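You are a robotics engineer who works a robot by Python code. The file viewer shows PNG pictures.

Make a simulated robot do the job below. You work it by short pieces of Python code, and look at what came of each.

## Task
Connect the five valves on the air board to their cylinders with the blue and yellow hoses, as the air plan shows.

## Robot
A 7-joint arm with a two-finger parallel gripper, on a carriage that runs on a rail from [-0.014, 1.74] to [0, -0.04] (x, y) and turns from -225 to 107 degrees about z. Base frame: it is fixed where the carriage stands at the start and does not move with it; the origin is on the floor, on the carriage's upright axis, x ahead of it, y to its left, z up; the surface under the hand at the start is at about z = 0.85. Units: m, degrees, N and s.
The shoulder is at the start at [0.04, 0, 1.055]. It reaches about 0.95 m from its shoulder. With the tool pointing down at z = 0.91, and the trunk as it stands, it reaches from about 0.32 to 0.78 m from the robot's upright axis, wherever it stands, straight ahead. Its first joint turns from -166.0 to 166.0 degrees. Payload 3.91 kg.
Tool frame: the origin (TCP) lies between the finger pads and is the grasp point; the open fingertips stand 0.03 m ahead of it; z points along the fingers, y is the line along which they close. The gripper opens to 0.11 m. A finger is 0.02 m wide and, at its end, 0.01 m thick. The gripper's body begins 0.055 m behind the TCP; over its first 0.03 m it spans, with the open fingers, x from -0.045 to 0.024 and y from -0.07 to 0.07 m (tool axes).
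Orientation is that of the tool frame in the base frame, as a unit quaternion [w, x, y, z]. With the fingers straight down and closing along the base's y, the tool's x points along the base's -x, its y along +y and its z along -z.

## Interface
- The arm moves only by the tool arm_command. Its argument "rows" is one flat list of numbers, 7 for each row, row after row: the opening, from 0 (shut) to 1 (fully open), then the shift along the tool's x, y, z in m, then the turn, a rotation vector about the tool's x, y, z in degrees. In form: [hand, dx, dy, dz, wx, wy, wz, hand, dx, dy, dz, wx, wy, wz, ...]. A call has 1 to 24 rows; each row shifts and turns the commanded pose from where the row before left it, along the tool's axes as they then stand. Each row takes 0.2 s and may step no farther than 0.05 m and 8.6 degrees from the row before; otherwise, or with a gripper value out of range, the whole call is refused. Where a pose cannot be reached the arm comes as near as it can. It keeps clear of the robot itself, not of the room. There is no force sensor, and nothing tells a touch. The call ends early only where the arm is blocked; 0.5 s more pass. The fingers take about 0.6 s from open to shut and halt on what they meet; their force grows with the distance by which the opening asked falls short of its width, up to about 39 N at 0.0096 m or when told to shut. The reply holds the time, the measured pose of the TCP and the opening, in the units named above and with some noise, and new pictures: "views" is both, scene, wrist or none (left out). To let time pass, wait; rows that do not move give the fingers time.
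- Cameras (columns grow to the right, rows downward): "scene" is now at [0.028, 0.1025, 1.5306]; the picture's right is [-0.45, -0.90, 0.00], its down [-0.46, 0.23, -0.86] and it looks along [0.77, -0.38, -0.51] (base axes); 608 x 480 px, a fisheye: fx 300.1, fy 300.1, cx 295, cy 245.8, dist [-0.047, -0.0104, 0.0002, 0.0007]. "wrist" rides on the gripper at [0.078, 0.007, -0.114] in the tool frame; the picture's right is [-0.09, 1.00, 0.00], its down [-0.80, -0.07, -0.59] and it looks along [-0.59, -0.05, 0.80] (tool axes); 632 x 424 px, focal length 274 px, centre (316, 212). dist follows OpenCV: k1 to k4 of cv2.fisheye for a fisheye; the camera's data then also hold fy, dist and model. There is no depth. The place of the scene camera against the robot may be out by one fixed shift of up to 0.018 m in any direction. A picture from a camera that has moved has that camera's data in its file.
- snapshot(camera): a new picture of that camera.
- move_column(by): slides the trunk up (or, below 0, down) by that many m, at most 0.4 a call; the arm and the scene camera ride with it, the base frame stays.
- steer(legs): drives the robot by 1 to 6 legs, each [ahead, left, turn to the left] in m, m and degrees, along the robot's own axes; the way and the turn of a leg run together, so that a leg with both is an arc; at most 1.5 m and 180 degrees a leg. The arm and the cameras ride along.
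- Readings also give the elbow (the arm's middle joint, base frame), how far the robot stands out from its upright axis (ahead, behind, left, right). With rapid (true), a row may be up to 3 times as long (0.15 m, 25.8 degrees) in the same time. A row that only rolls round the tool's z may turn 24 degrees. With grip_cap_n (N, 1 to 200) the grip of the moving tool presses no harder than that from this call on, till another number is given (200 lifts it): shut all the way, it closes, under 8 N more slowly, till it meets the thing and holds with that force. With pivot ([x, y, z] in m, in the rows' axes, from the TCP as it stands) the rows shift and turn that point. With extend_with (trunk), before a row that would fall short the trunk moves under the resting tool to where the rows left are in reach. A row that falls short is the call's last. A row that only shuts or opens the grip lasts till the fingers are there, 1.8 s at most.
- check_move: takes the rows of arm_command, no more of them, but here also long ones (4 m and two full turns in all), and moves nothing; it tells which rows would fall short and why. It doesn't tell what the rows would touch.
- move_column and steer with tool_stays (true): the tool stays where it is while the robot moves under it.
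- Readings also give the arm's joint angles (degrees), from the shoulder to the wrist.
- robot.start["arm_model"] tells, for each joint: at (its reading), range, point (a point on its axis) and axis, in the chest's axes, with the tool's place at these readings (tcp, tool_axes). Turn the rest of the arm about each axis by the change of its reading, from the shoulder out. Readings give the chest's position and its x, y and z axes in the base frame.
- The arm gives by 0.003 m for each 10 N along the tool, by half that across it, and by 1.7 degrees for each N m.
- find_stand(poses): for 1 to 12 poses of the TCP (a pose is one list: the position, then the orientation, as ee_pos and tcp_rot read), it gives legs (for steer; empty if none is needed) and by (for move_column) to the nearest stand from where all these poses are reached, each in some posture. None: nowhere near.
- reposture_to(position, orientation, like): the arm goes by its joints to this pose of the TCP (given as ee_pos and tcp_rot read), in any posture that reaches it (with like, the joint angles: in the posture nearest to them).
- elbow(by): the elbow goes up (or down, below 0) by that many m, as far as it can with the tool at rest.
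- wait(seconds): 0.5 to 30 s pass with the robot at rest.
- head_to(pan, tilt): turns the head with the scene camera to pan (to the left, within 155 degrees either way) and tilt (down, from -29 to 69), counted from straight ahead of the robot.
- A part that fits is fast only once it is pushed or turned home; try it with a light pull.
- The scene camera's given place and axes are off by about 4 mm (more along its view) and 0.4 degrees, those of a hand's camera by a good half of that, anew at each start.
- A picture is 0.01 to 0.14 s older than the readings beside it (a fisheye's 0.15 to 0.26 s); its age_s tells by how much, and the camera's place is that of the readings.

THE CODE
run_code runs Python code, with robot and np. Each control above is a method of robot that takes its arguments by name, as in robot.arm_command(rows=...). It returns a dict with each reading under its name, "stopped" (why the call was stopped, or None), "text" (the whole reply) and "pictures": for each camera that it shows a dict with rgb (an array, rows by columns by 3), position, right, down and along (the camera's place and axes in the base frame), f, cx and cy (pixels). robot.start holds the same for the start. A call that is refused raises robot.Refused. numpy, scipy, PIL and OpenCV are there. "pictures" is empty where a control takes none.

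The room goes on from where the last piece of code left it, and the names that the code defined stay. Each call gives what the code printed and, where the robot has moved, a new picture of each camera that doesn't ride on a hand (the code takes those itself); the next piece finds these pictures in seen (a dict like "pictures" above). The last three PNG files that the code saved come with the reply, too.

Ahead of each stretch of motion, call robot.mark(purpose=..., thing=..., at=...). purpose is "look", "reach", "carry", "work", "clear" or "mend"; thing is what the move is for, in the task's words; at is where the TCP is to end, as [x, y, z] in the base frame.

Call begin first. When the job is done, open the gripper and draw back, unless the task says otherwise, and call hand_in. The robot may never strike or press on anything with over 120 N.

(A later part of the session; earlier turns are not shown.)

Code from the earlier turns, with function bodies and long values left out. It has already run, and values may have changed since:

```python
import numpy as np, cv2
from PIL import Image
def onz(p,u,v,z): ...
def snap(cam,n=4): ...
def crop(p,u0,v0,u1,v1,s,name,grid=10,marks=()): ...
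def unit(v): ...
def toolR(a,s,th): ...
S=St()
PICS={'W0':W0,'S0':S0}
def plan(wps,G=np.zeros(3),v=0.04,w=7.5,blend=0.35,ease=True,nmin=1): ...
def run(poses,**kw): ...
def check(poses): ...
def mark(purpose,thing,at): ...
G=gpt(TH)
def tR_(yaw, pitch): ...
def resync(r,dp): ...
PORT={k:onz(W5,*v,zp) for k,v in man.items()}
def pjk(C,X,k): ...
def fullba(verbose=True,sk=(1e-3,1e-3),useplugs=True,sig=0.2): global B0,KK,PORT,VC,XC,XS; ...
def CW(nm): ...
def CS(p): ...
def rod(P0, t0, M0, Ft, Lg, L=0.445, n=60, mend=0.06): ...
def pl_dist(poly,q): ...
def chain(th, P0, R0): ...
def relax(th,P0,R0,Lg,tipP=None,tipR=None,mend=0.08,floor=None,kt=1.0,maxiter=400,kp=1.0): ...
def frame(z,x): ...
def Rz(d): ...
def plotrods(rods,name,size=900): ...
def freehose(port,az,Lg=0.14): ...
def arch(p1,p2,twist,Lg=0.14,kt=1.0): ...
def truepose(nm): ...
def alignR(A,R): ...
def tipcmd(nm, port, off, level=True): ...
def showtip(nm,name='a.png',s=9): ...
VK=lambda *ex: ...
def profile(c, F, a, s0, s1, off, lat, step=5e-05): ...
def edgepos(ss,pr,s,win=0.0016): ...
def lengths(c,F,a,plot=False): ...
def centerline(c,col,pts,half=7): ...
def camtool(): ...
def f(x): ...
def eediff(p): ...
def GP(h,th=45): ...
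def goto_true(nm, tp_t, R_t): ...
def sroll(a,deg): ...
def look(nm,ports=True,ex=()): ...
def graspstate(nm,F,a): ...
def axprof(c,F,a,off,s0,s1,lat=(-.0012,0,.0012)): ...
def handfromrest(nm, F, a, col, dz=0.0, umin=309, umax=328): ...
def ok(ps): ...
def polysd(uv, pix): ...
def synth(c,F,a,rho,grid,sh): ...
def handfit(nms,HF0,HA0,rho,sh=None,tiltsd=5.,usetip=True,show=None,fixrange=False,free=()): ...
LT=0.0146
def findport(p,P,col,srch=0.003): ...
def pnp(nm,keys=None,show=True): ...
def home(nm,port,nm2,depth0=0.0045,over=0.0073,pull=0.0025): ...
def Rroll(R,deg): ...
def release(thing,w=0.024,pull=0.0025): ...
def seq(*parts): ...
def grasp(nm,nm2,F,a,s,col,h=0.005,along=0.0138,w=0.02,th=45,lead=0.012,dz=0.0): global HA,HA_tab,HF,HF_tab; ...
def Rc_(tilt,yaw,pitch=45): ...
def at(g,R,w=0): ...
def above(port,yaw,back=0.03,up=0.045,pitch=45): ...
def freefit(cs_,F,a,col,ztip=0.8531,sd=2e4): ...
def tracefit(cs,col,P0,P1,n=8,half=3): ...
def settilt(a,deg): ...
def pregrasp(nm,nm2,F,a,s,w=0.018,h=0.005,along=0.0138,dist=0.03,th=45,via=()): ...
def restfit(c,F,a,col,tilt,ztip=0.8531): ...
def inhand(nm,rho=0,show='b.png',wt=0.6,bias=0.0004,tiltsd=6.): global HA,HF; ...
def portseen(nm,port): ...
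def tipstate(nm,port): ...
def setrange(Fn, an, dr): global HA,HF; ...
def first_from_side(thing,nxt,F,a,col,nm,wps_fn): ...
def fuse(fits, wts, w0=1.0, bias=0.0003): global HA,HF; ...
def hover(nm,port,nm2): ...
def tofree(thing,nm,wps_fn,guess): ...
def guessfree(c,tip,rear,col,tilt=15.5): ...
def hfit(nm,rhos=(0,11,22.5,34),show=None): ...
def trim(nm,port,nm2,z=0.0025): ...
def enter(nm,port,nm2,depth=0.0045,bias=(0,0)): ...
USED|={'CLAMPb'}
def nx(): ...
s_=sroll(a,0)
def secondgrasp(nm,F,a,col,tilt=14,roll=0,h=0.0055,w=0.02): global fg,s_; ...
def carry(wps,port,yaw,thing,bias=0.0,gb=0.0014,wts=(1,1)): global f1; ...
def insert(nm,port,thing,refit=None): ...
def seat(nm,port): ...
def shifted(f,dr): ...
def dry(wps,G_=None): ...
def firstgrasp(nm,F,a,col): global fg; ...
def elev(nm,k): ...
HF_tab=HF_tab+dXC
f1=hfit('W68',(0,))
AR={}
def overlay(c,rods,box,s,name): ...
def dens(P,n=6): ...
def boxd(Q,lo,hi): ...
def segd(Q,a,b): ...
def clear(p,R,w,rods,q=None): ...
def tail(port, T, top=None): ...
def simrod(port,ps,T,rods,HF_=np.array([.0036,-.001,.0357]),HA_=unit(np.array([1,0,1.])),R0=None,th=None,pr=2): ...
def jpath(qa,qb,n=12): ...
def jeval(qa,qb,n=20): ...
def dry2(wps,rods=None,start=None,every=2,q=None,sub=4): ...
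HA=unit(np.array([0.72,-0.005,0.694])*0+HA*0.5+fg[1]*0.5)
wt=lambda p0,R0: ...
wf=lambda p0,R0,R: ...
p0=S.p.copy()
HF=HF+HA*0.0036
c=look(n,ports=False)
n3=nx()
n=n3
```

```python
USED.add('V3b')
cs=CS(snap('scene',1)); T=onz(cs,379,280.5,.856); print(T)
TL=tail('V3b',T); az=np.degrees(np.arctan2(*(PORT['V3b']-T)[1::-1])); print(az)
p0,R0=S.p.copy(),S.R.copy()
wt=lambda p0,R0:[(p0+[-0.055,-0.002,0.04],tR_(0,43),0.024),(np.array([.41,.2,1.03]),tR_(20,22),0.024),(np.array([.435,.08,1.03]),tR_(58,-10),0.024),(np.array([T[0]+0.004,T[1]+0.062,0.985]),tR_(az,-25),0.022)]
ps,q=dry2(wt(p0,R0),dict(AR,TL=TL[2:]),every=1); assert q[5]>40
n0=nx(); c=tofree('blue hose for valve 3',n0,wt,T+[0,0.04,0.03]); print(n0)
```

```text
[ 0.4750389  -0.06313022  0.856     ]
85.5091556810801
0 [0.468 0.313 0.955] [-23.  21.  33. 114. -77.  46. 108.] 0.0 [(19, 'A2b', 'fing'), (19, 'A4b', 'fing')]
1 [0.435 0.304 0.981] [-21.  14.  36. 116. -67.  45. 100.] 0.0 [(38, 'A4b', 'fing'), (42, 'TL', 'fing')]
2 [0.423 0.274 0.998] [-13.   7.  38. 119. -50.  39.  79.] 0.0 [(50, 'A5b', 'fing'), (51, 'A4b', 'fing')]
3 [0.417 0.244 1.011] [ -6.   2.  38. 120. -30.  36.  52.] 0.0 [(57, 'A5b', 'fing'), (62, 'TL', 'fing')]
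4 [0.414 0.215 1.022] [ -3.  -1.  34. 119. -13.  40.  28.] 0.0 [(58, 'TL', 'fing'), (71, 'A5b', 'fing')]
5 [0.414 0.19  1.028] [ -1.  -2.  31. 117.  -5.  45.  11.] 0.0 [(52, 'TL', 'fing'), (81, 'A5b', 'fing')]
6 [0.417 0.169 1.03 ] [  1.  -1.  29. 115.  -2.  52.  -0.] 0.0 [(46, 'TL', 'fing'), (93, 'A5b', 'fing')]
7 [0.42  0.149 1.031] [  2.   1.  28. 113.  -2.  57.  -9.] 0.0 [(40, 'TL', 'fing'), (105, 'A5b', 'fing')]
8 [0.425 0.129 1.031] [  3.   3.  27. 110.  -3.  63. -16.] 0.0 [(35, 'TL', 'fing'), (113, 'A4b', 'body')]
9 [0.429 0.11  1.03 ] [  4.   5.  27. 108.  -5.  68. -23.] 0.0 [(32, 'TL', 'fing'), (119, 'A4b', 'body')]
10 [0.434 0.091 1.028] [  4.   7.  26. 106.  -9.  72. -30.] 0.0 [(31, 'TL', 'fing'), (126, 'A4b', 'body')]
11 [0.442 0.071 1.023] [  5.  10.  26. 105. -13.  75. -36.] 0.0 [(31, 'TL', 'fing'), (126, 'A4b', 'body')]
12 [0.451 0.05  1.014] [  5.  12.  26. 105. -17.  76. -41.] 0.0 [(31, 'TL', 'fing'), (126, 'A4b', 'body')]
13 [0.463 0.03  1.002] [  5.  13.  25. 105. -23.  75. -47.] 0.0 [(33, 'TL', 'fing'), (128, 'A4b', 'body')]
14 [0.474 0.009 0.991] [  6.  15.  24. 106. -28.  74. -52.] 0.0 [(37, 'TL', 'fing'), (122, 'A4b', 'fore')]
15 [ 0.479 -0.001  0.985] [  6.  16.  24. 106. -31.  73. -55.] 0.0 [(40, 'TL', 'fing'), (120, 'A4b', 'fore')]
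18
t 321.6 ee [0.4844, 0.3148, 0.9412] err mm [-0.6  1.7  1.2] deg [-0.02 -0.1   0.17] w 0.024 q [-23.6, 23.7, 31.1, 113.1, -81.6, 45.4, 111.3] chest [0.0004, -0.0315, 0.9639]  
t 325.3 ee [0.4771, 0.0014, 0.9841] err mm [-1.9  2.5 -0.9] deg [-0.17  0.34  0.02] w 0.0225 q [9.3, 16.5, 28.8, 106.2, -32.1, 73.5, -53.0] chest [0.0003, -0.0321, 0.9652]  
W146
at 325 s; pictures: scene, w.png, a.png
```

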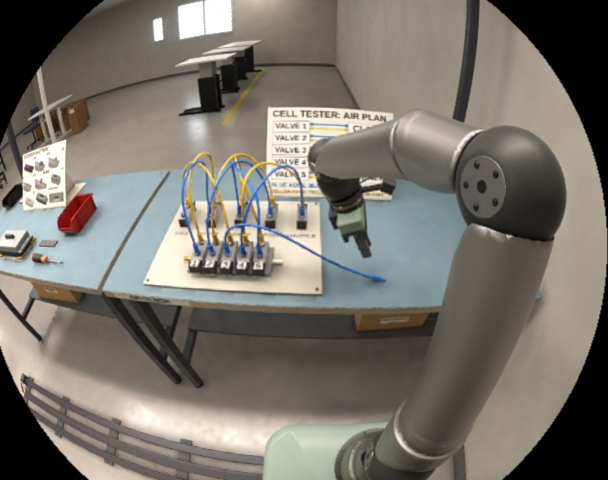

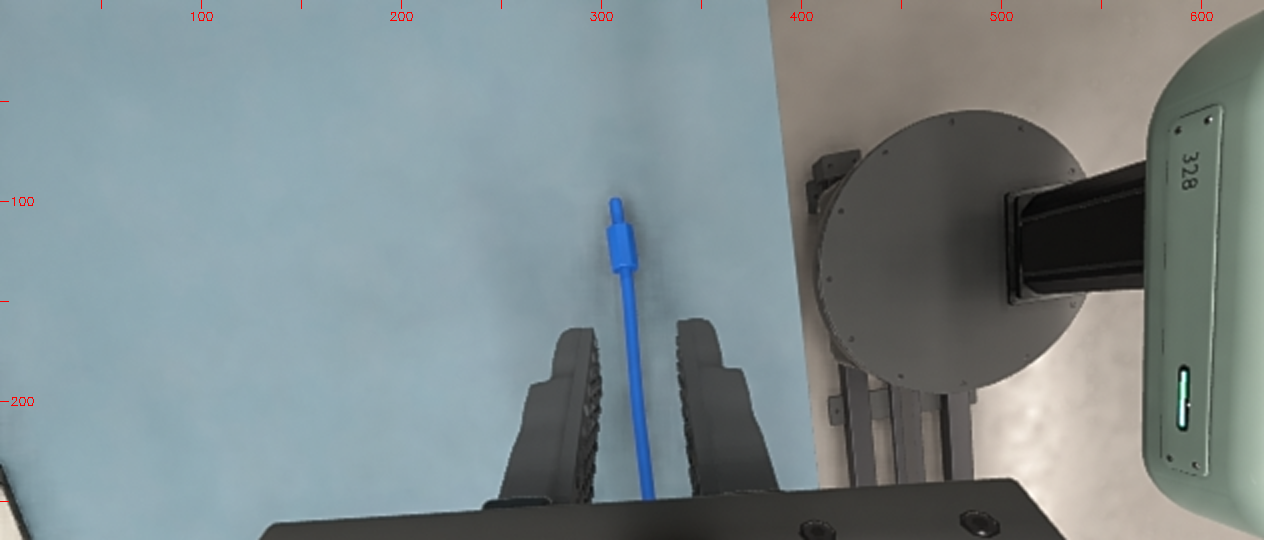

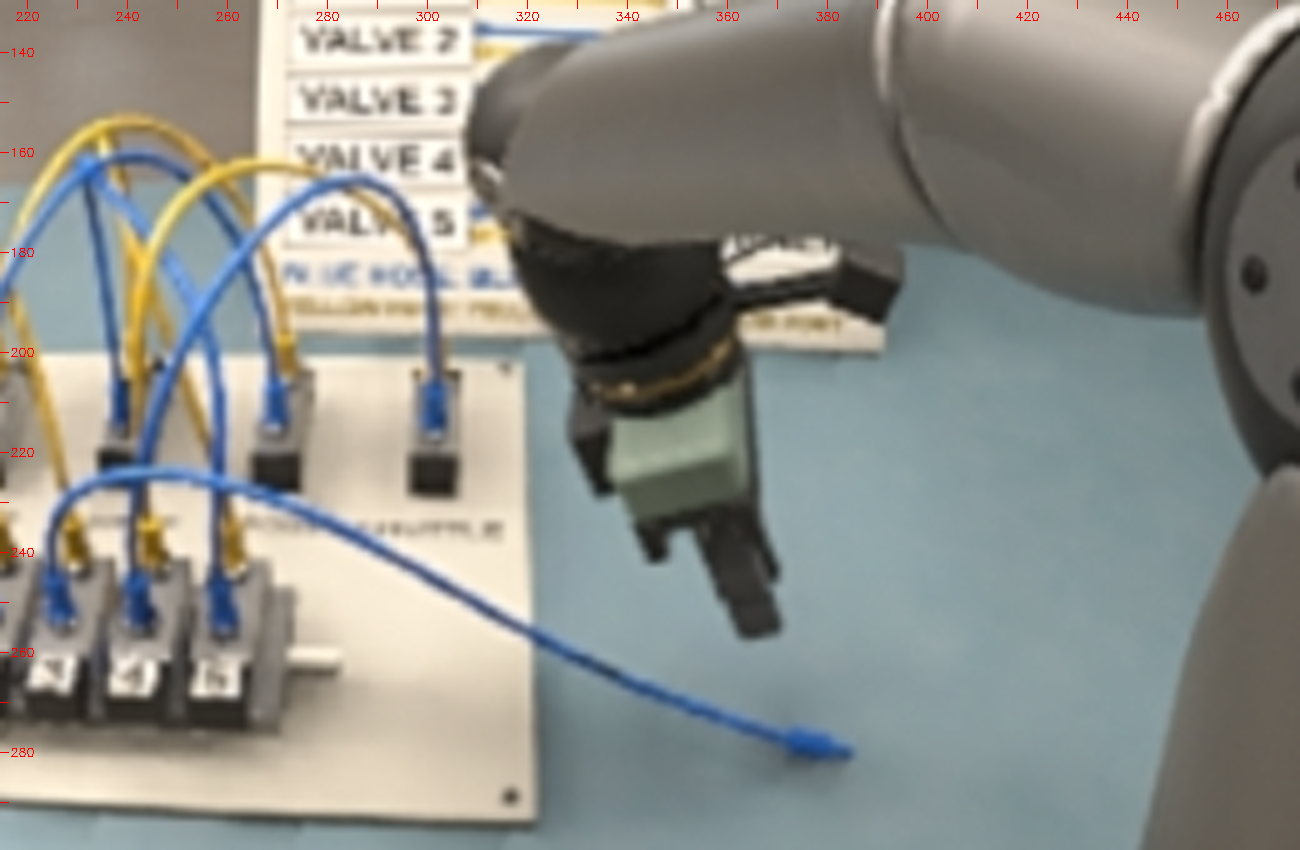

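```python
F,a=guessfree(c,(307,99),(312.5,136),'b',14)
Rg=toolR(a,sroll(a,0),45); pg=F-a*0.0138-Rg@GP(0.0055)
_,qg=dry2([(pg,Rg,0.02)],every=9)
wa2=[at((0.445,0.0,1.0),tR_(65,-17)),at((0.385,0.085,1.17),tR_(12,-5))]
ps4,q4=dry2([(pg+sroll(a,0)*0.03,Rg,0)]+wa2,start=(pg,Rg,0),q=qg,every=3)
print(ok([(pg,Rg,0.02)]+ps4))
DY=0.38; ps5=[(ps4[-1][0]+[0,DY*f,0],ps4[-1][1],0) for f in np.arange(1,11)/10]
sv=S.last['chest position']; S.last['chest position']=list(np.array(sv)+[0,DY,0]); YW=-72; R_=tR_(YW,45)
wb=[at((0.49,0.55,1.17),tR_(-35,15)),at((0.615,0.56,1.10),tR_(-65,38))]
ps6,q6=dry2(wb+[above('GATEb',YW),(PORT['GATEb']-[0,0,.007]-R_@HF,R_,0)],start=ps5[-1],q=q4); S.last['chest position']=sv
rs=simrod('V3b',ps4+ps5+ps6,F,AR,pr=3)
plotrods([(P,(200,200,200)) for P in rs[::2]]+[(P,(0,80,255) if k[-1]=='b' else (230,190,0)) for k,P in AR.items()]+[(rs[-1],(255,0,0))],'a.png')
```

```text
[ 0.4796 -0.0632  0.8565] [-0.002 -0.97  -0.242] {'rms': 0.07, 'grow': array([-0.2])}
3 [ 0.479 -0.041  0.884] [  8.  24.  24. 115. -46.  62. -45.] 0.0 [(107, 'A4b', 'wrist'), (129, 'A5b', 'wrist')]
2 [ 0.462 -0.021  0.974] [ 12.  15.  28. 110. -29.  71. -48.] 0.0 [(142, 'A4b', 'fore'), (166, 'A4y', 'fore')]
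5 [0.433 0.018 1.06 ] [ 15.   7.  31. 103. -14.  82. -36.] 0.0 [(177, 'A4b', 'wrist'), (186, 'A5b', 'body')]
8 [0.405 0.054 1.134] [ 15.   1.  31.  96.  -4.  91. -15.] 0.0 [(183, 'A4b', 'body'), (193, 'A5b', 'body')]
11 [0.382 0.084 1.196] [15. -3. 32. 90.  2. 98.  5.] 0.0 [(215, 'A4b', 'body'), (224, 'A5b', 'body')]
True
1 [0.405 0.486 1.196] [13. -1. 34. 88. -1. 94. 21.] 0.0 [(153, 'A1b', 'fing'), (185, 'A1y', 'fing')]
3 [0.437 0.517 1.195] [ 9.  4. 37. 84. -8. 90. 43.] 0.0 [(148, 'A1b', 'fing'), (175, 'A1y', 'fing')]
5 [0.472 0.545 1.19 ] [  1.  11.  38.  79. -19.  89.  65.] 0.0 [(150, 'A1b', 'fing'), (170, 'A1y', 'fing')]
7 [0.519 0.564 1.17 ] [ -8.  19.  35.  72. -33.  91.  85.] 0.0 [(146, 'A1b', 'fing'), (155, 'A1y', 'fing')]
9 [0.574 0.573 1.135] [-17.  31.  28.  63. -46.  96.  98.] 0.0 [(143, 'A1y', 'fing'), (145, 'A1b', 'fing')]
11 [0.624 0.563 1.068] [-21.  41.  22.  58. -53.  96. 108.] 0.0 [(99, 'A3y', 'fing'), (139, 'A1y', 'fing')]
13 [0.652 0.537 0.987] [-21.  47.  18.  62. -56.  91. 115.] 0.0 [(45, 'A3y', 'fing'), (108, 'A1b', 'fing')]
15 [0.661 0.512 0.925] [-19.  49.  17.  67. -57.  84. 119.] 0.0 [(23, 'A3y', 'fing'), (76, 'A1b', 'fing')]
2 tip [ 0.456 -0.051  0.938] chord 0.37 top 1.069 grip (17, 'body') [(6, 'A5b', [-0.005, -0.001, 0.003]), (10, 'A4b', [-0.009, 0.003, 0.003])]
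5 tip [ 0.421 -0.003  1.019] chord 0.34 top 1.111 grip (28, 'body') [(2, 'A5b', [-0.0, 0.002, -0.0]), (17, 'A4b', [-0.008, 0.006, 0.014])]
8 tip [0.39  0.042 1.092] chord 0.34 top 1.152 grip (38, 'fing') [(1, 'A5b', [-0.001, -0.0, 0.001]), (26, 'A4b', [-0.005, 0.017, 0.02])]
11 tip [0.366 0.08  1.152] chord 0.35 top 1.198 grip (42, 'fing') [(4, 'A5b', [-0.001, 0.001, 0.004]), (25, 'A4b', [-0.002, 0.019, 0.016])]
14 tip [0.366 0.194 1.153] chord 0.29 top 1.210 grip (39, 'fing') [(6, 'A2b', [0.003, 0.005, -0.002]), (20, 'A2y', [-0.016, -0.011, 0.004])]
17 tip [0.366 0.308 1.153] chord 0.26 top 1.212 grip (39, 'fing') [(9, 'A2y', [-0.008, 0.004, 0.003]), (22, 'A1b', [-0.005, -0.021, 0.004])]
20 tip [0.366 0.422 1.153] chord 0.28 top 1.202 grip (41, 'fing') [(6, 'A1y', [-0.004, -0.001, 0.003]), (17, 'A2y', [-0.014, 0.006, 0.005])]
23 tip [0.392 0.484 1.151] chord 0.30 top 1.201 grip (43, 'fing') [(1, 'A1y', [-0.0, -0.001, 0.001]), (16, 'A2y', [-0.014, 0.005, 0.006])]
26 tip [0.448 0.531 1.148] chord 0.31 top 1.206 grip (44, 'fing') [(5, 'A1y', [-0.003, -0.003, 0.002]), (11, 'A2y', [-0.01, 0.004, 0.003])]
29 tip [0.521 0.559 1.123] chord 0.31 top 1.196 grip (45, 'fing') [(3, 'A1b', [-0.001, 0.003, 0.001]), (6, 'A2y', [-0.005, 0.002, 0.002])]
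32 tip [0.61  0.557 1.063] chord 0.30 top 1.162 grip (44, 'fing') [(2, 'A3y', [0.0, 0.001, 0.002]), (3, 'A2y', [0.003, -0.001, 0.0])]
35 tip [0.658 0.516 0.946] chord 0.25 top 1.112 grip (37, 'fing') [(2, 'A1b', [-0.001, 0.0, 0.001]), (2, 'A1y', [-0.0, -0.001, -0.0])]
37 tip [0.667 0.491 0.884] chord 0.25 top 1.090 grip (22, 'body') [(7, 'A2b', [0.005, 0.0, -0.004]), (13, 'A1b', [0.006, 0.002, -0.011])]
at 325 s; pictures: scene, a.png
```

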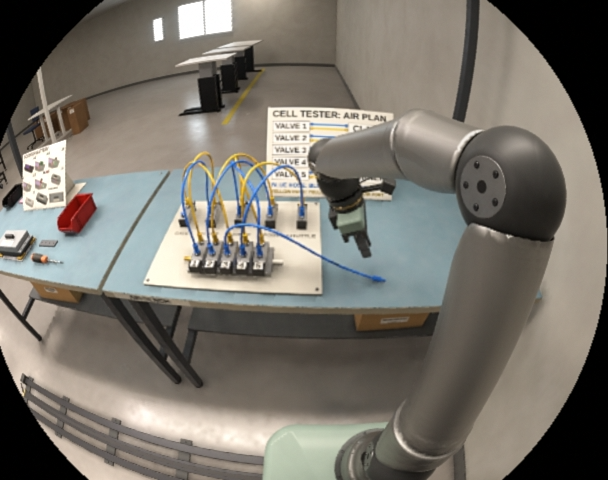

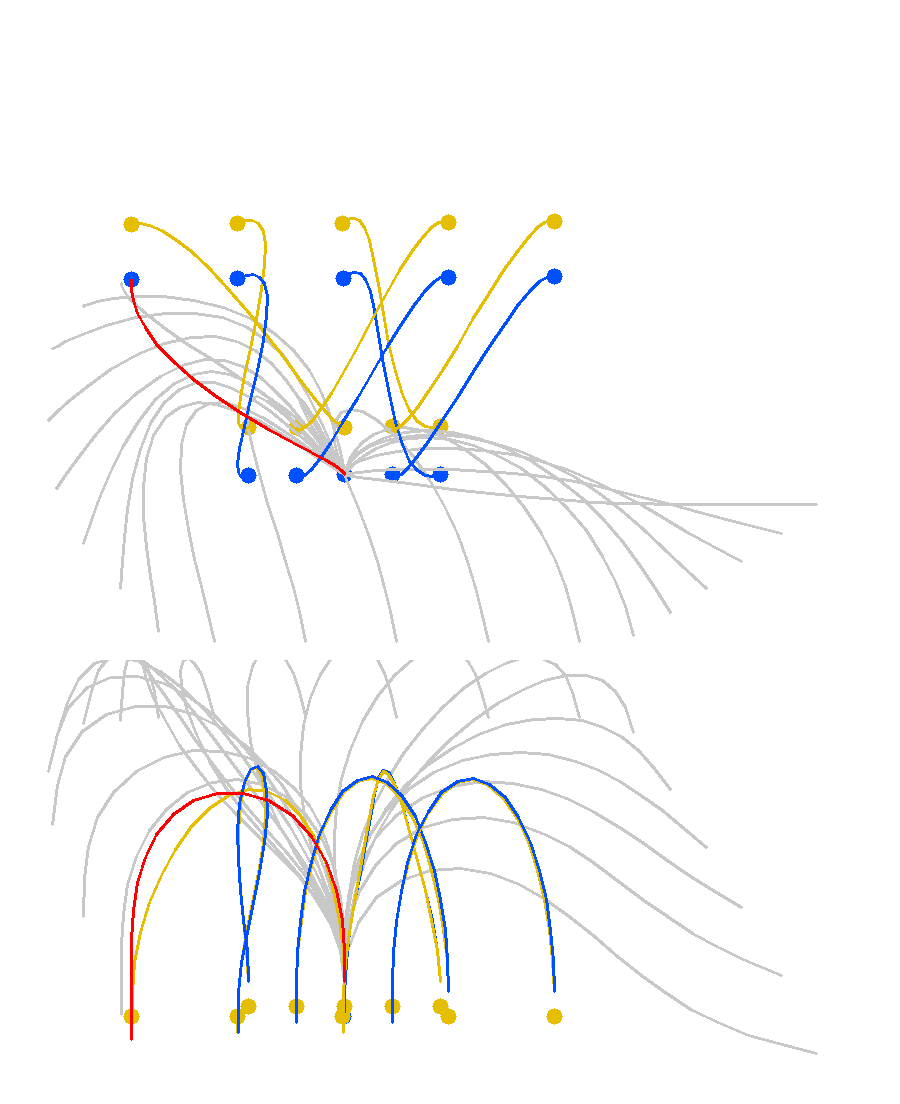

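```python
n=secondgrasp(n0,F,a,'b',tilt=14)
assert 0.0095<S.last['width']<0.0135
print('along',HF_tab@unit(np.array([1,0,1.])))
ps=plan([(S.p+s_*0.03,S.R,0)]+wa2,G,v=0.045,w=8.3); assert ok(ps)
mark('carry','blue hose to the GATE cylinder',PORT['GATEb']-tR_(YW,45)@HF); run(ps)
print(S.last['text'])
```

```text
t 326.6 ee [0.4801, -0.0434, 0.9161] err mm [-1.6 -0.  -0.8] deg [ 0.22  0.16 -0.36] w 0.0216 q [9.1, 21.0, 24.9, 113.8, -43.4, 64.3, -49.0] chest [0.0003, -0.0321, 0.9652]  
[ 0.4794 -0.0623  0.8565] [ 0.002 -0.97  -0.242] {'rms': 0.071, 'grow': array([-0.42])}
t 328.3 ee [0.4815, -0.0408, 0.8856] err mm [-0.4  1.   0.3] deg [ 0.    0.02 -0.29] w 0.0111 q [7.5, 24.3, 23.8, 115.3, -46.6, 61.6, -44.8] chest [0.0003, -0.0321, 0.9652]  
h 5.1  along 13.5  lateral 0.3  axis [0.704 0.002 0.71 ] corner z 0.8548
in hand [ 4.8  -1.04 35.87] [0.704 0.008 0.71 ] {'rms': 0.166, 'grow': array([-1.05])}
rho 11 [0.67] ['W148'] x [2.38 0.11 0.22 1.35 0.17] rms 0.67 tip range +2.05 F [ 3.83 -0.91 38.04] [0.721 0.011 0.693]
along 0.028759022975616787
t 331.2 ee [0.3818, 0.0869, 1.1965] err mm [0.2 2.6 0.3] deg [ 0.07 -0.04 -0.06] w 0.0112 q [8.6, -3.0, 25.7, 90.1, 1.8, 97.6, 5.3] chest [0.0005, -0.0321, 0.9652]  
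time_s: 331.2
ee_pos: [0.3818, 0.0869, 1.1965]
tcp_rot: [-0.043, -0.104, 0.994, -0.004]
width: 0.0112
joint angles: [8.6, -3.0, 25.7, 90.1, 1.8, 97.6, 5.3]
elbow: [0.0568, -0.0186, 1.3468]
joints allow a turn about the tool's z of: [160.0, -170.0]
trunk travel left (down, up): [-0.41, 0.18]
robot x, y, heading: [-0.0025, -0.0343, 0.1]
stands out: [0.45, 0.209, 1.982, 0.219]
chest position: [0.0005, -0.0321, 0.9652]
chest axes: [[1.0, 0.0014, -0.0002], [-0.0014, 1.0, 0.0], [0.0002, 0.0, 1.0]]
head pan, tilt: [2.9, 43.9]
at 331 s; pictures: scene, a.png
```

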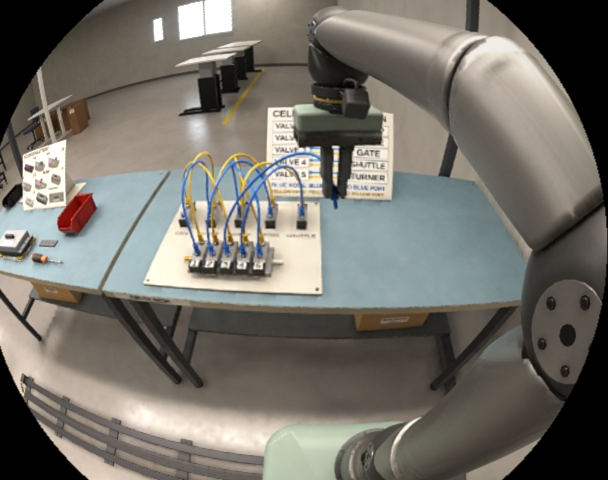

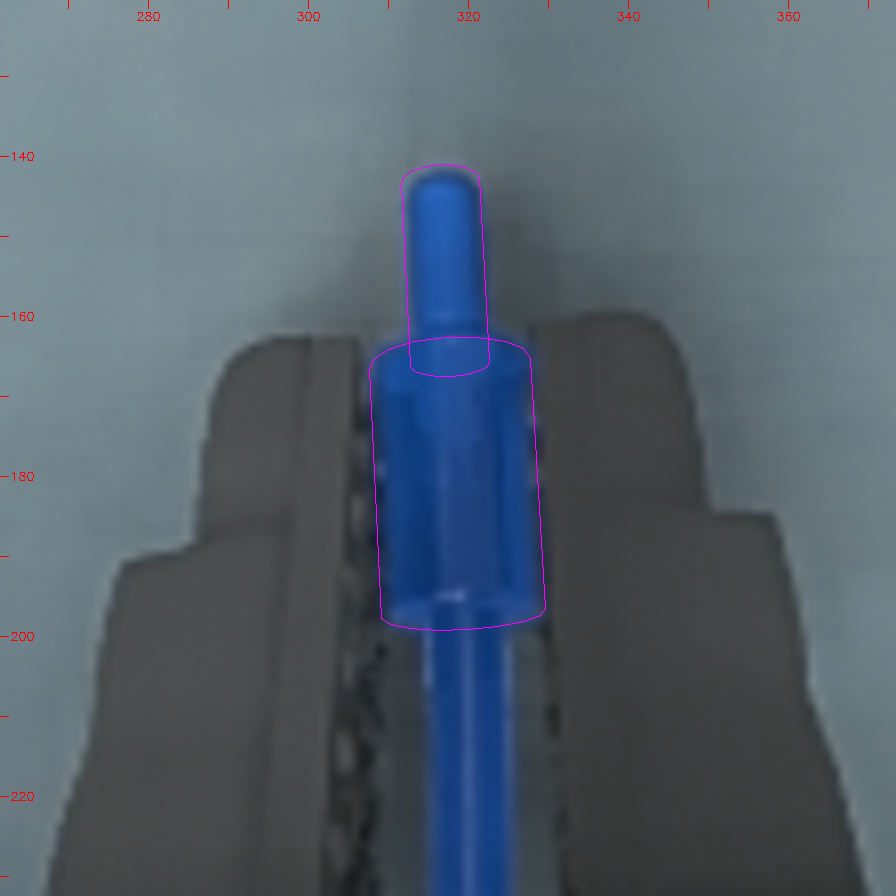

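```python
nA=nx(); c=look(nA,ports=False); fA=hfit(nA,(11,))
c0=np.array(S.last['chest position']); r=robot.steer(legs=[[0,DY,0]]); resync(r,np.array(r['chest position'])-c0); print(r['stopped'],r['chest axes'])
nB=nx(); c=look(nB,ports=False); fB=hfit(nB,(11,)); crop(c,0,0,632,424,2,'w.png',grid=50)
R_=tR_(YW,45); ps6,q6=dry2(wb+[above('GATEb',YW),(PORT['GATEb']-[0,0,.007]-R_@HF,R_,0)]); check(ps6)
```

```text
rho 11 [2.01] ['W149'] x [ 1.59 -0.17 -0.08  0.77 -0.51] rms 2.01 tip range +1.40 F [ 3.93 -1.18 37.21] [ 0.714 -0.     0.7  ]
t 333.8 ee [0.3766, 0.4572, 1.1956] err mm [-1.4  0.8  0.5] deg [ 0.07 -0.04 -0.06] w 0.0112 q [8.7, -3.0, 25.7, 90.0, 1.8, 97.6, 5.2] chest [-0.0031, 0.34, 0.9641]  
None [[1.0, 0.0014, -0.0001], [-0.0014, 1.0, -0.0001], [0.0001, 0.0001, 1.0]]
rho 11 [1.31] ['W150'] x [ 1.6  -0.16  0.04  1.28 -1.16] rms 1.31 tip range +1.29 F [ 3.94 -1.06 37.23] [ 0.72  -0.011  0.693]
1 [0.402 0.48  1.195] [ 7. -0. 28. 87. -1. 94. 21.] 0.0 [(152, 'A1b', 'fing'), (185, 'A1y', 'fing')]
3 [0.435 0.513 1.194] [ 2.  5. 31. 83. -8. 90. 43.] 0.0 [(147, 'A1b', 'fing'), (174, 'A1y', 'fing')]
5 [0.471 0.544 1.19 ] [ -5.  11.  31.  77. -18.  89.  65.] 0.0 [(150, 'A1b', 'fing'), (169, 'A1y', 'fing')]
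7 [0.519 0.564 1.17 ] [-13.  20.  28.  71. -31.  91.  84.] 0.0 [(146, 'A1b', 'fing'), (155, 'A1y', 'fing')]
9 [0.575 0.573 1.135] [-22.  31.  23.  61. -43.  96.  97.] 0.0 [(143, 'A1y', 'fing'), (145, 'A1b', 'fing')]
11 [0.624 0.564 1.068] [-25.  42.  17.  56. -50.  96. 106.] 0.0 [(99, 'A3y', 'fing'), (139, 'A1y', 'fing')]
13 [0.652 0.538 0.987] [-24.  48.  13.  59. -52.  91. 113.] 0.0 [(45, 'A3y', 'fing'), (109, 'A1b', 'fing')]
15 [0.662 0.512 0.925] [-22.  50.  12.  65. -53.  84. 117.] 0.0 [(23, 'A3y', 'fing'), (76, 'A1b', 'fing')]
16 every row is in reach
at 334 s; pictures: scene, w.png
```

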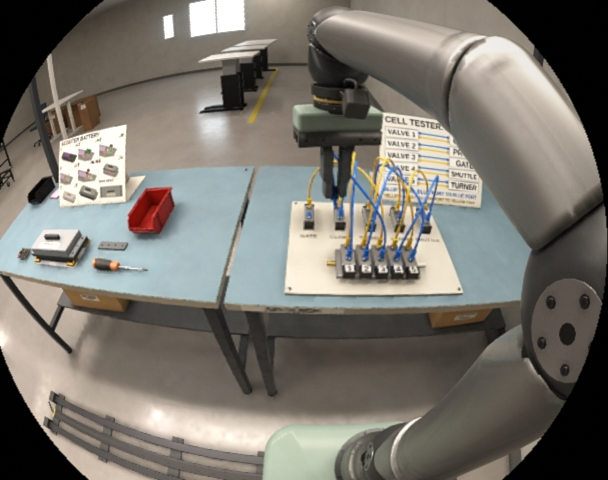

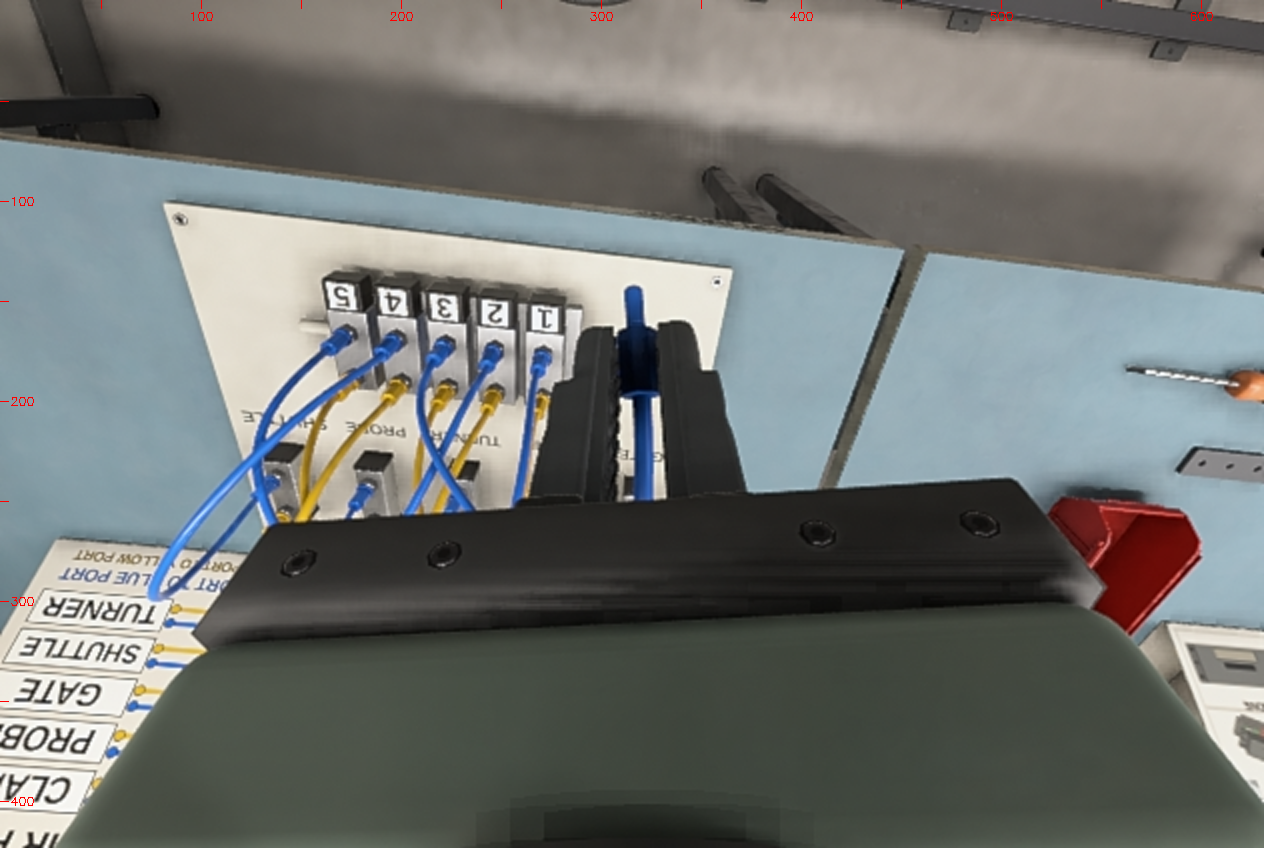

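```python
n=carry(wb,'GATEb',YW,'blue hose to the GATE cylinder')
```

```text
15
t 337.2 ee [0.6492, 0.5417, 0.9947] err mm [-3.   1.4  3.1] deg [ 0.42 -0.01  0.08] w 0.0111 q [-23.7, 47.5, 14.6, 58.0, -53.0, 92.1, 113.1] chest [-0.0029, 0.3398, 0.9633]  
W151 pnp [-0.65 -0.35 -0.14  0.03 -0.04 -0.02] {'GATEb': 0.05} dropped 
rho 11 [2.28] ['W151'] x [-1.59 -0.16 -0.04 -0.89 -1.86] rms 2.28 tip range -1.37 F [ 5.38 -1.03 34.38] [ 0.694 -0.023  0.72 ]
fused [ 4.87 -0.95 35.7 ] [ 0.707 -0.006  0.707] dr -0.24
tip - port (mm) [-12.12  30.41  49.27] axis [-0.005  0.004 -1.   ]
W151 elbow [0.3117, 0.4713, 1.1947]
at 337 s; pictures: scene, w.png, a.png
```

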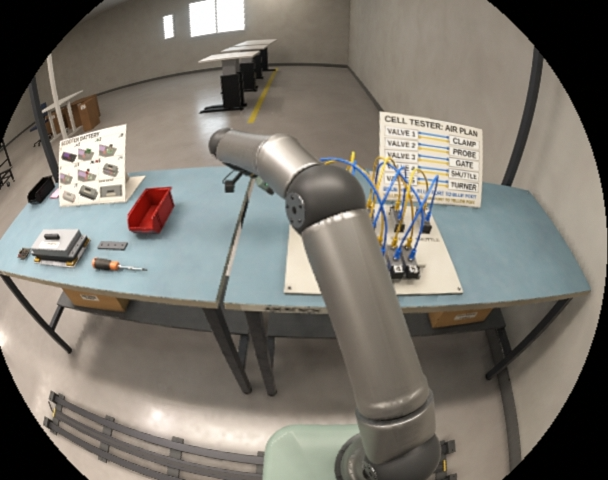

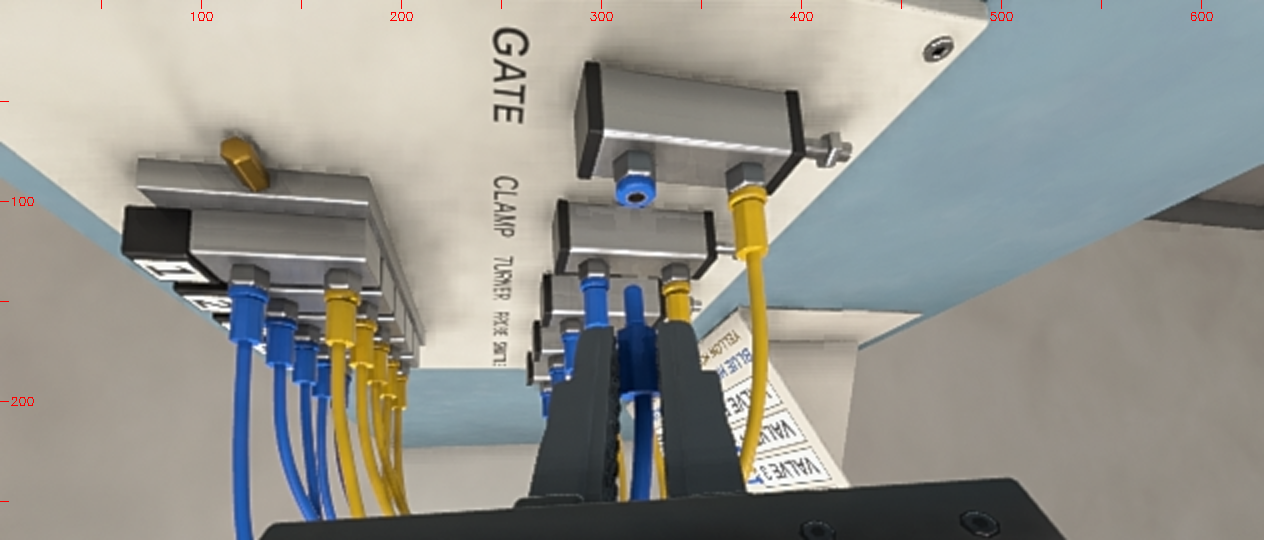

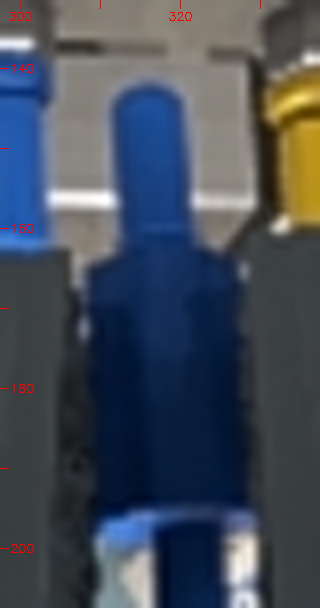

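```python
fuse([shifted(f1,0.0008)],[1000],bias=0); Tt=HF+HA*LT; HA=unit(np.array([0.71,-0.016,0.704])); HF=Tt-HA*LT; print(HF@unit(np.array([1,0,1.])))
n=insert(n,'GATEb','blue hose into the GATE cylinder'); print(n,USED,len(USED))
```

```text
fused [ 5.02 -1.06 35.1 ] [ 0.694 -0.023  0.72 ] dr -0.58
0.02836093318011398
tip - port (mm) [-12.53  30.54  49.59] axis [-0.015  0.004 -1.   ]
t 339.0 ee [0.6628, 0.51, 0.9485] err mm [-1.3  0.   1.1] deg [ 0.03 -0.26 -0.02] w 0.0111 q [-20.2, 48.8, 15.0, 64.1, -55.6, 85.7, 117.3] chest [-0.0035, 0.3398, 0.9651]  
W152 pnp [ 0.22 -0.4  -0.11  0.02  0.01  0.  ] {'GATEb': 0.03} dropped 
tip - port (mm) [ 1.92 -2.17  2.86] axis [ 0.004 -0.006 -1.   ]
tip - port (mm) [ 1.92 -2.17  2.86] axis [ 0.004 -0.006 -1.   ]
t 339.7 ee [0.6621, 0.5122, 0.9483] err mm [-0.   0.   1.3] deg [ 0.03 -0.26 -0.02] w 0.0111 q [-20.4, 48.7, 15.0, 64.1, -55.6, 85.8, 117.5] chest [-0.0036, 0.3399, 0.9651]  
W153 pnp [-0.71 -0.31 -0.09  0.02 -0.04 -0.01] {'GATEb': 0.05} dropped 
tip - port (mm) [0.57 0.34 3.31] axis [ 0.005 -0.006 -1.   ]
tip - port (mm) [0.57 0.34 3.31] axis [ 0.005 -0.006 -1.   ]
tip - port (mm) [0.57 0.34 3.31] axis [ 0.005 -0.006 -1.   ]
t 340.7 ee [0.6609, 0.5123, 0.9424] err mm [-0.7  0.5  3.2] deg [-0.03 -0.35  0.  ] w 0.0111 q [-20.5, 48.9, 14.8, 64.8, -55.7, 85.2, 118.3] chest [-0.0037, 0.3398, 0.9652]  
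W154 no ports
tip - port (mm) [-0.17  0.16 -3.59] axis [ 0.006 -0.008 -1.   ]
t 342.4 ee [0.6611, 0.5114, 0.9314] err mm [-0.5 -0.4 -1.3] deg [0.32 0.03 0.15] w 0.0111 q [-20.5, 49.3, 14.5, 65.5, -55.3, 84.2, 118.7] chest [-0.0032, 0.34, 0.9647]  
W155 pnp [ 1.35  0.12  0.73 -0.01  0.16 -0.01] {'V3y': 0.09} dropped 
tip - port (mm) [  2.56  -0.19 -13.38] axis [ 0.002 -0.001 -1.   ]
seat vs in-hand estimate: range -0.80 mm [ 0.73 -2.35 -0.63]
last W155 tab->true -1.25
W155 {'V1b', 'V3y', 'CLAMPb', 'CLAMPy', 'V4y', 'PROBEb', 'V5b', 'GATEy', 'V1y', 'PROBEy', 'TURNERy', 'TURNERb', 'V3b', 'V2y', 'GATEb', 'V2b', 'SHUTTLEb', 'V5y', 'V4b', 'SHUTTLEy'} 20
at 342 s; pictures: scene, b.png, a.png
```

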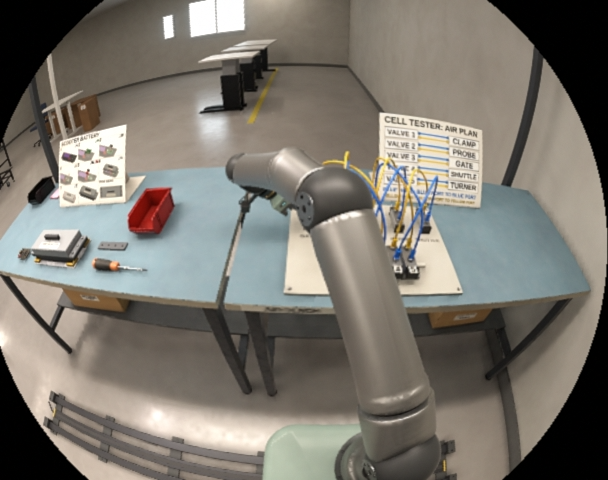

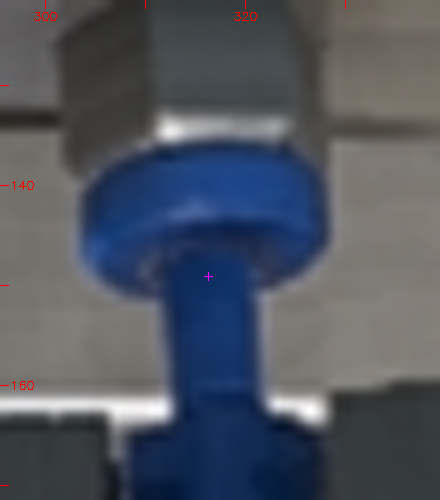

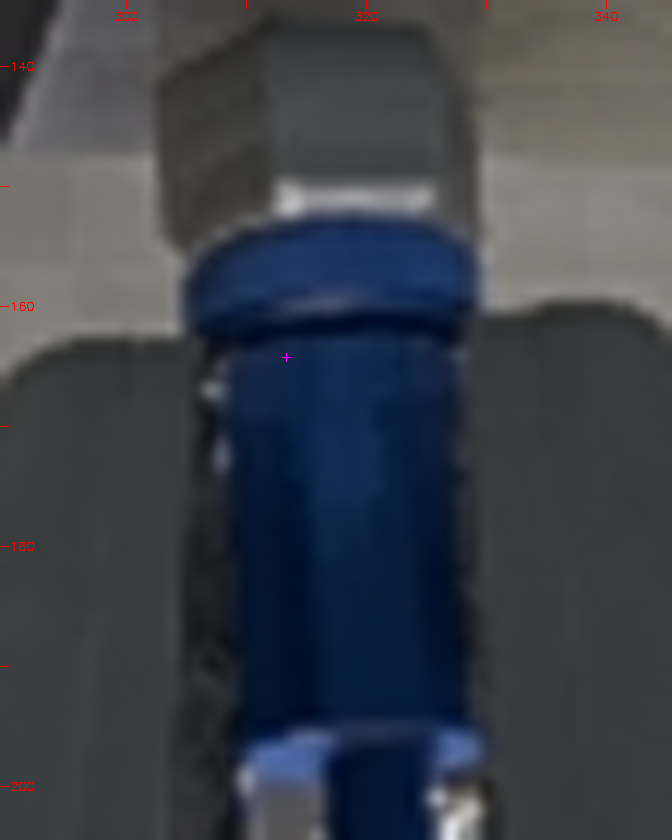

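```python
p0,R0=S.p.copy(),S.R.copy(); pe=np.array([0.575,0.66,1.06])
rel=release('blue hose in the GATE cylinder'); mark('clear','blue hose in the GATE cylinder',pe)
ps=seq(rel,lambda:plan([(p0+[-0.016,0.048,0.035],R0,0.035),(pe,tR_(-70,42),0.11)],G,v=0.04,w=8)); assert ok(ps)
print([clear(p_,R_,w_,AR)[0] for p_,R_,w_ in ps]); run(ps)
c=snap('wrist',4); PICS['WF']=c; crop(c,60,0,560,260,3,'w.png',grid=0)
cs=snap('scene',6); PICS['SF']=cs; crop(cs,270,100,500,305,5,'a.png',grid=0)
```

```text
[(16, 'A3y', 'fing'), (16, 'A3y', 'fing'), (25, 'A3y', 'fing'), (52, 'A3y', 'fing'), (83, 'A3y', 'fing'), (114, 'A3y', 'fing'), (146, 'A3y', 'fing'), (179, 'A3y', 'fing'), (195, 'A3y', 'fing')]
t 344.7 ee [0.5748, 0.6597, 1.0621] err mm [-0.2 -0.3  2.1] deg [-0.16 -0.37  0.01] w 0.11 q [-35.9, 47.8, 16.1, 46.2, -50.2, 105.9, 113.0] chest [-0.0035, 0.3398, 0.9651]
at 345 s; pictures: scene, w.png, a.png
```

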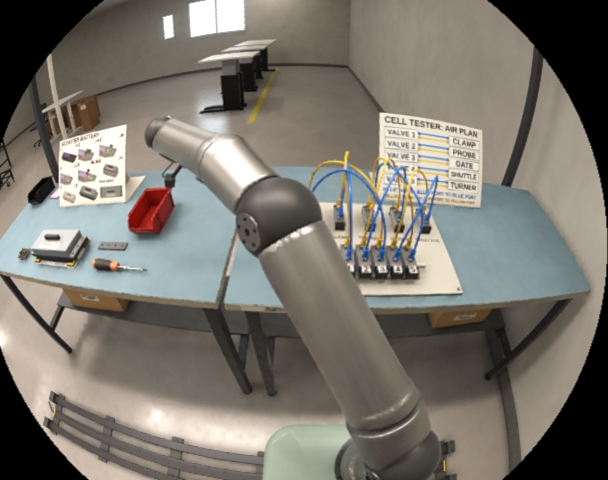

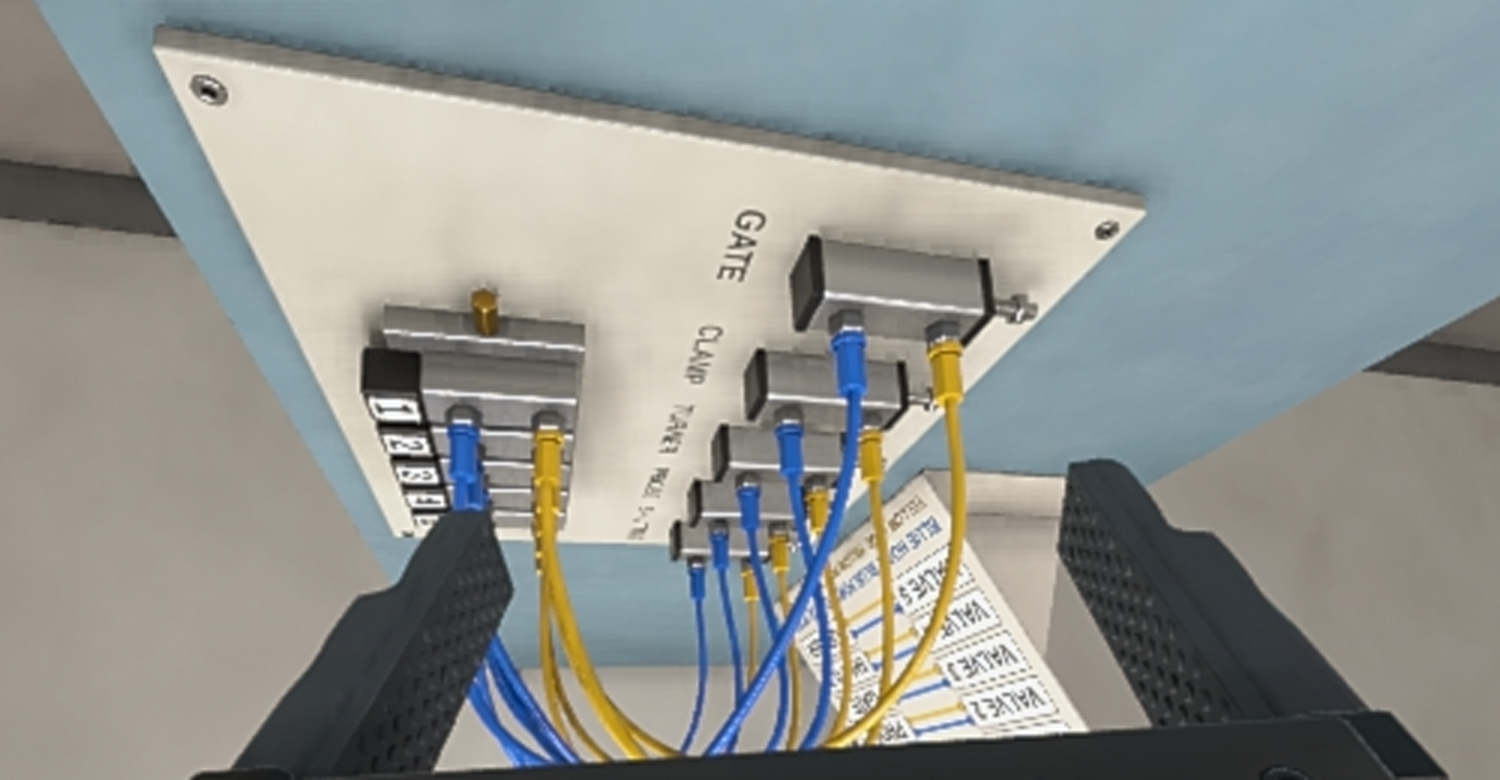

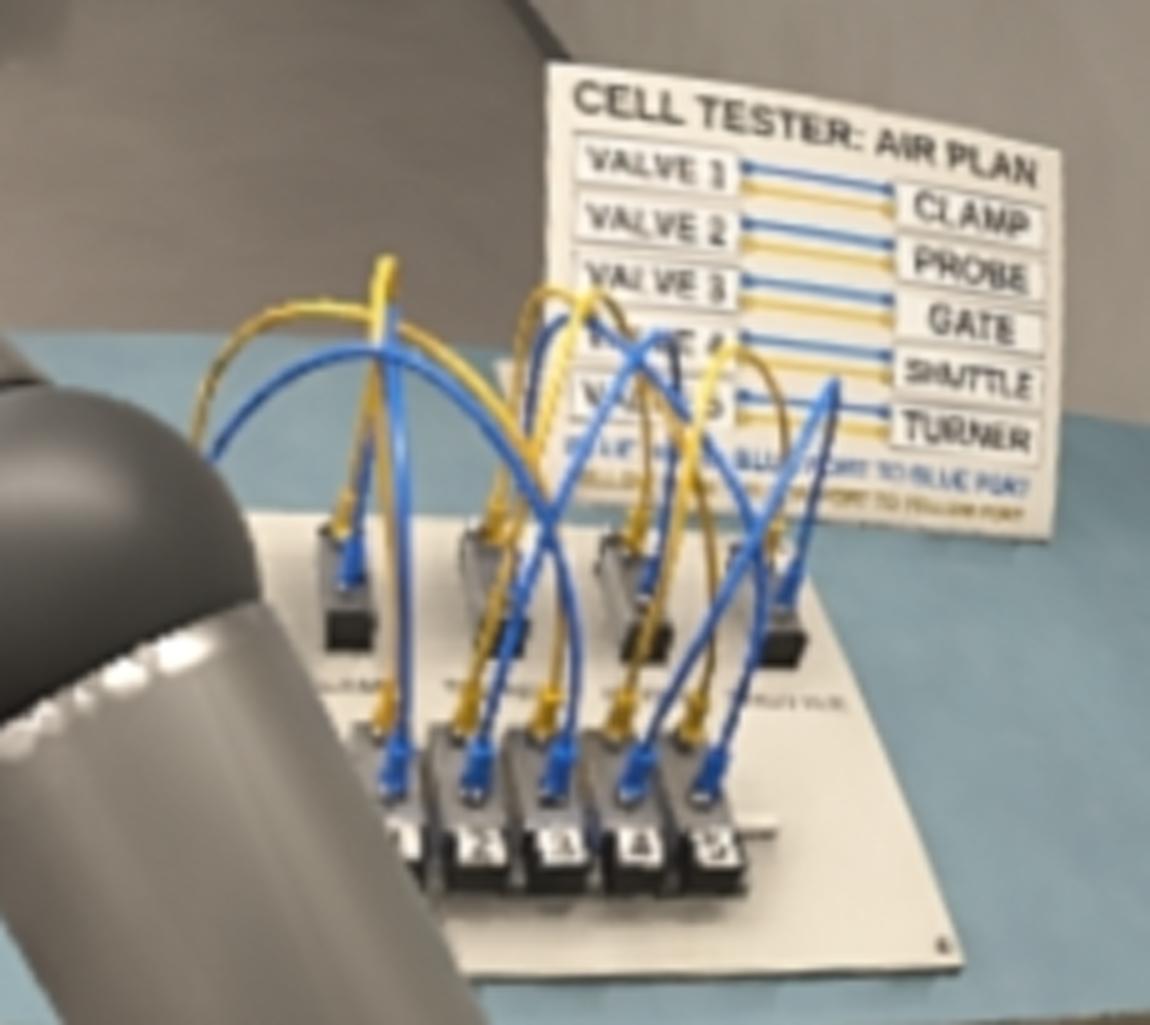

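```python
best={}
for nm,p in PICS.items():
    if not (nm[0]=='W' and nm[1:].isdigit() and 'cmd' in p): continue
    cp,cR=p['cmd']; Tt=cp+cR@np.array([.004,-.001,.036])
    for k,v in PORT.items():
        if np.linalg.norm((Tt-v)[:2])<0.008 and abs(Tt[2]-v[2]-0.003)<0.007 and (k not in best or int(nm[1:])>int(best[k][1:])): best[k]=nm
print(best)
ims=[]
for k in sorted(PORT,key=lambda k:(k[-1],k[0]!='V',k)):
    im=crop(PICS[best[k]],298,135,338,208,4,None,grid=0); im=np.clip(255*(im/255.)**0.65,0,255).astype(np.uint8); cv2.putText(im,k,(3,14),0,0.5,(255,0,0),1); ims.append(im)
Image.fromarray(np.vstack([np.hstack(ims[:10]),np.hstack(ims[10:])])).save('a.png')
im=np.vstack([crop(PICS['W151'],100,75,400,215,4,None,grid=0)[::-1,::-1],crop(PICS['W139'],185,80,485,200,4,None,grid=0)[::-1,::-1]]); Image.fromarray(im).save('b.png')
```

```text
{'V3y': 'W15', 'GATEy': 'W23', 'V1y': 'W29', 'CLAMPy': 'W36', 'V1b': 'W42', 'CLAMPb': 'W50', 'V5b': 'W57', 'TURNERb': 'W65', 'V5y': 'W72', 'TURNERy': 'W80', 'PROBEy': 'W87', 'V2y': 'W94', 'PROBEb': 'W100', 'V2b': 'W108', 'SHUTTLEy': 'W115', 'V4y': 'W123', 'SHUTTLEb': 'W129', 'V4b': 'W136', 'V3b': 'W145', 'GATEb': 'W155'}
at 345 s; pictures: a.png, b.png
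```

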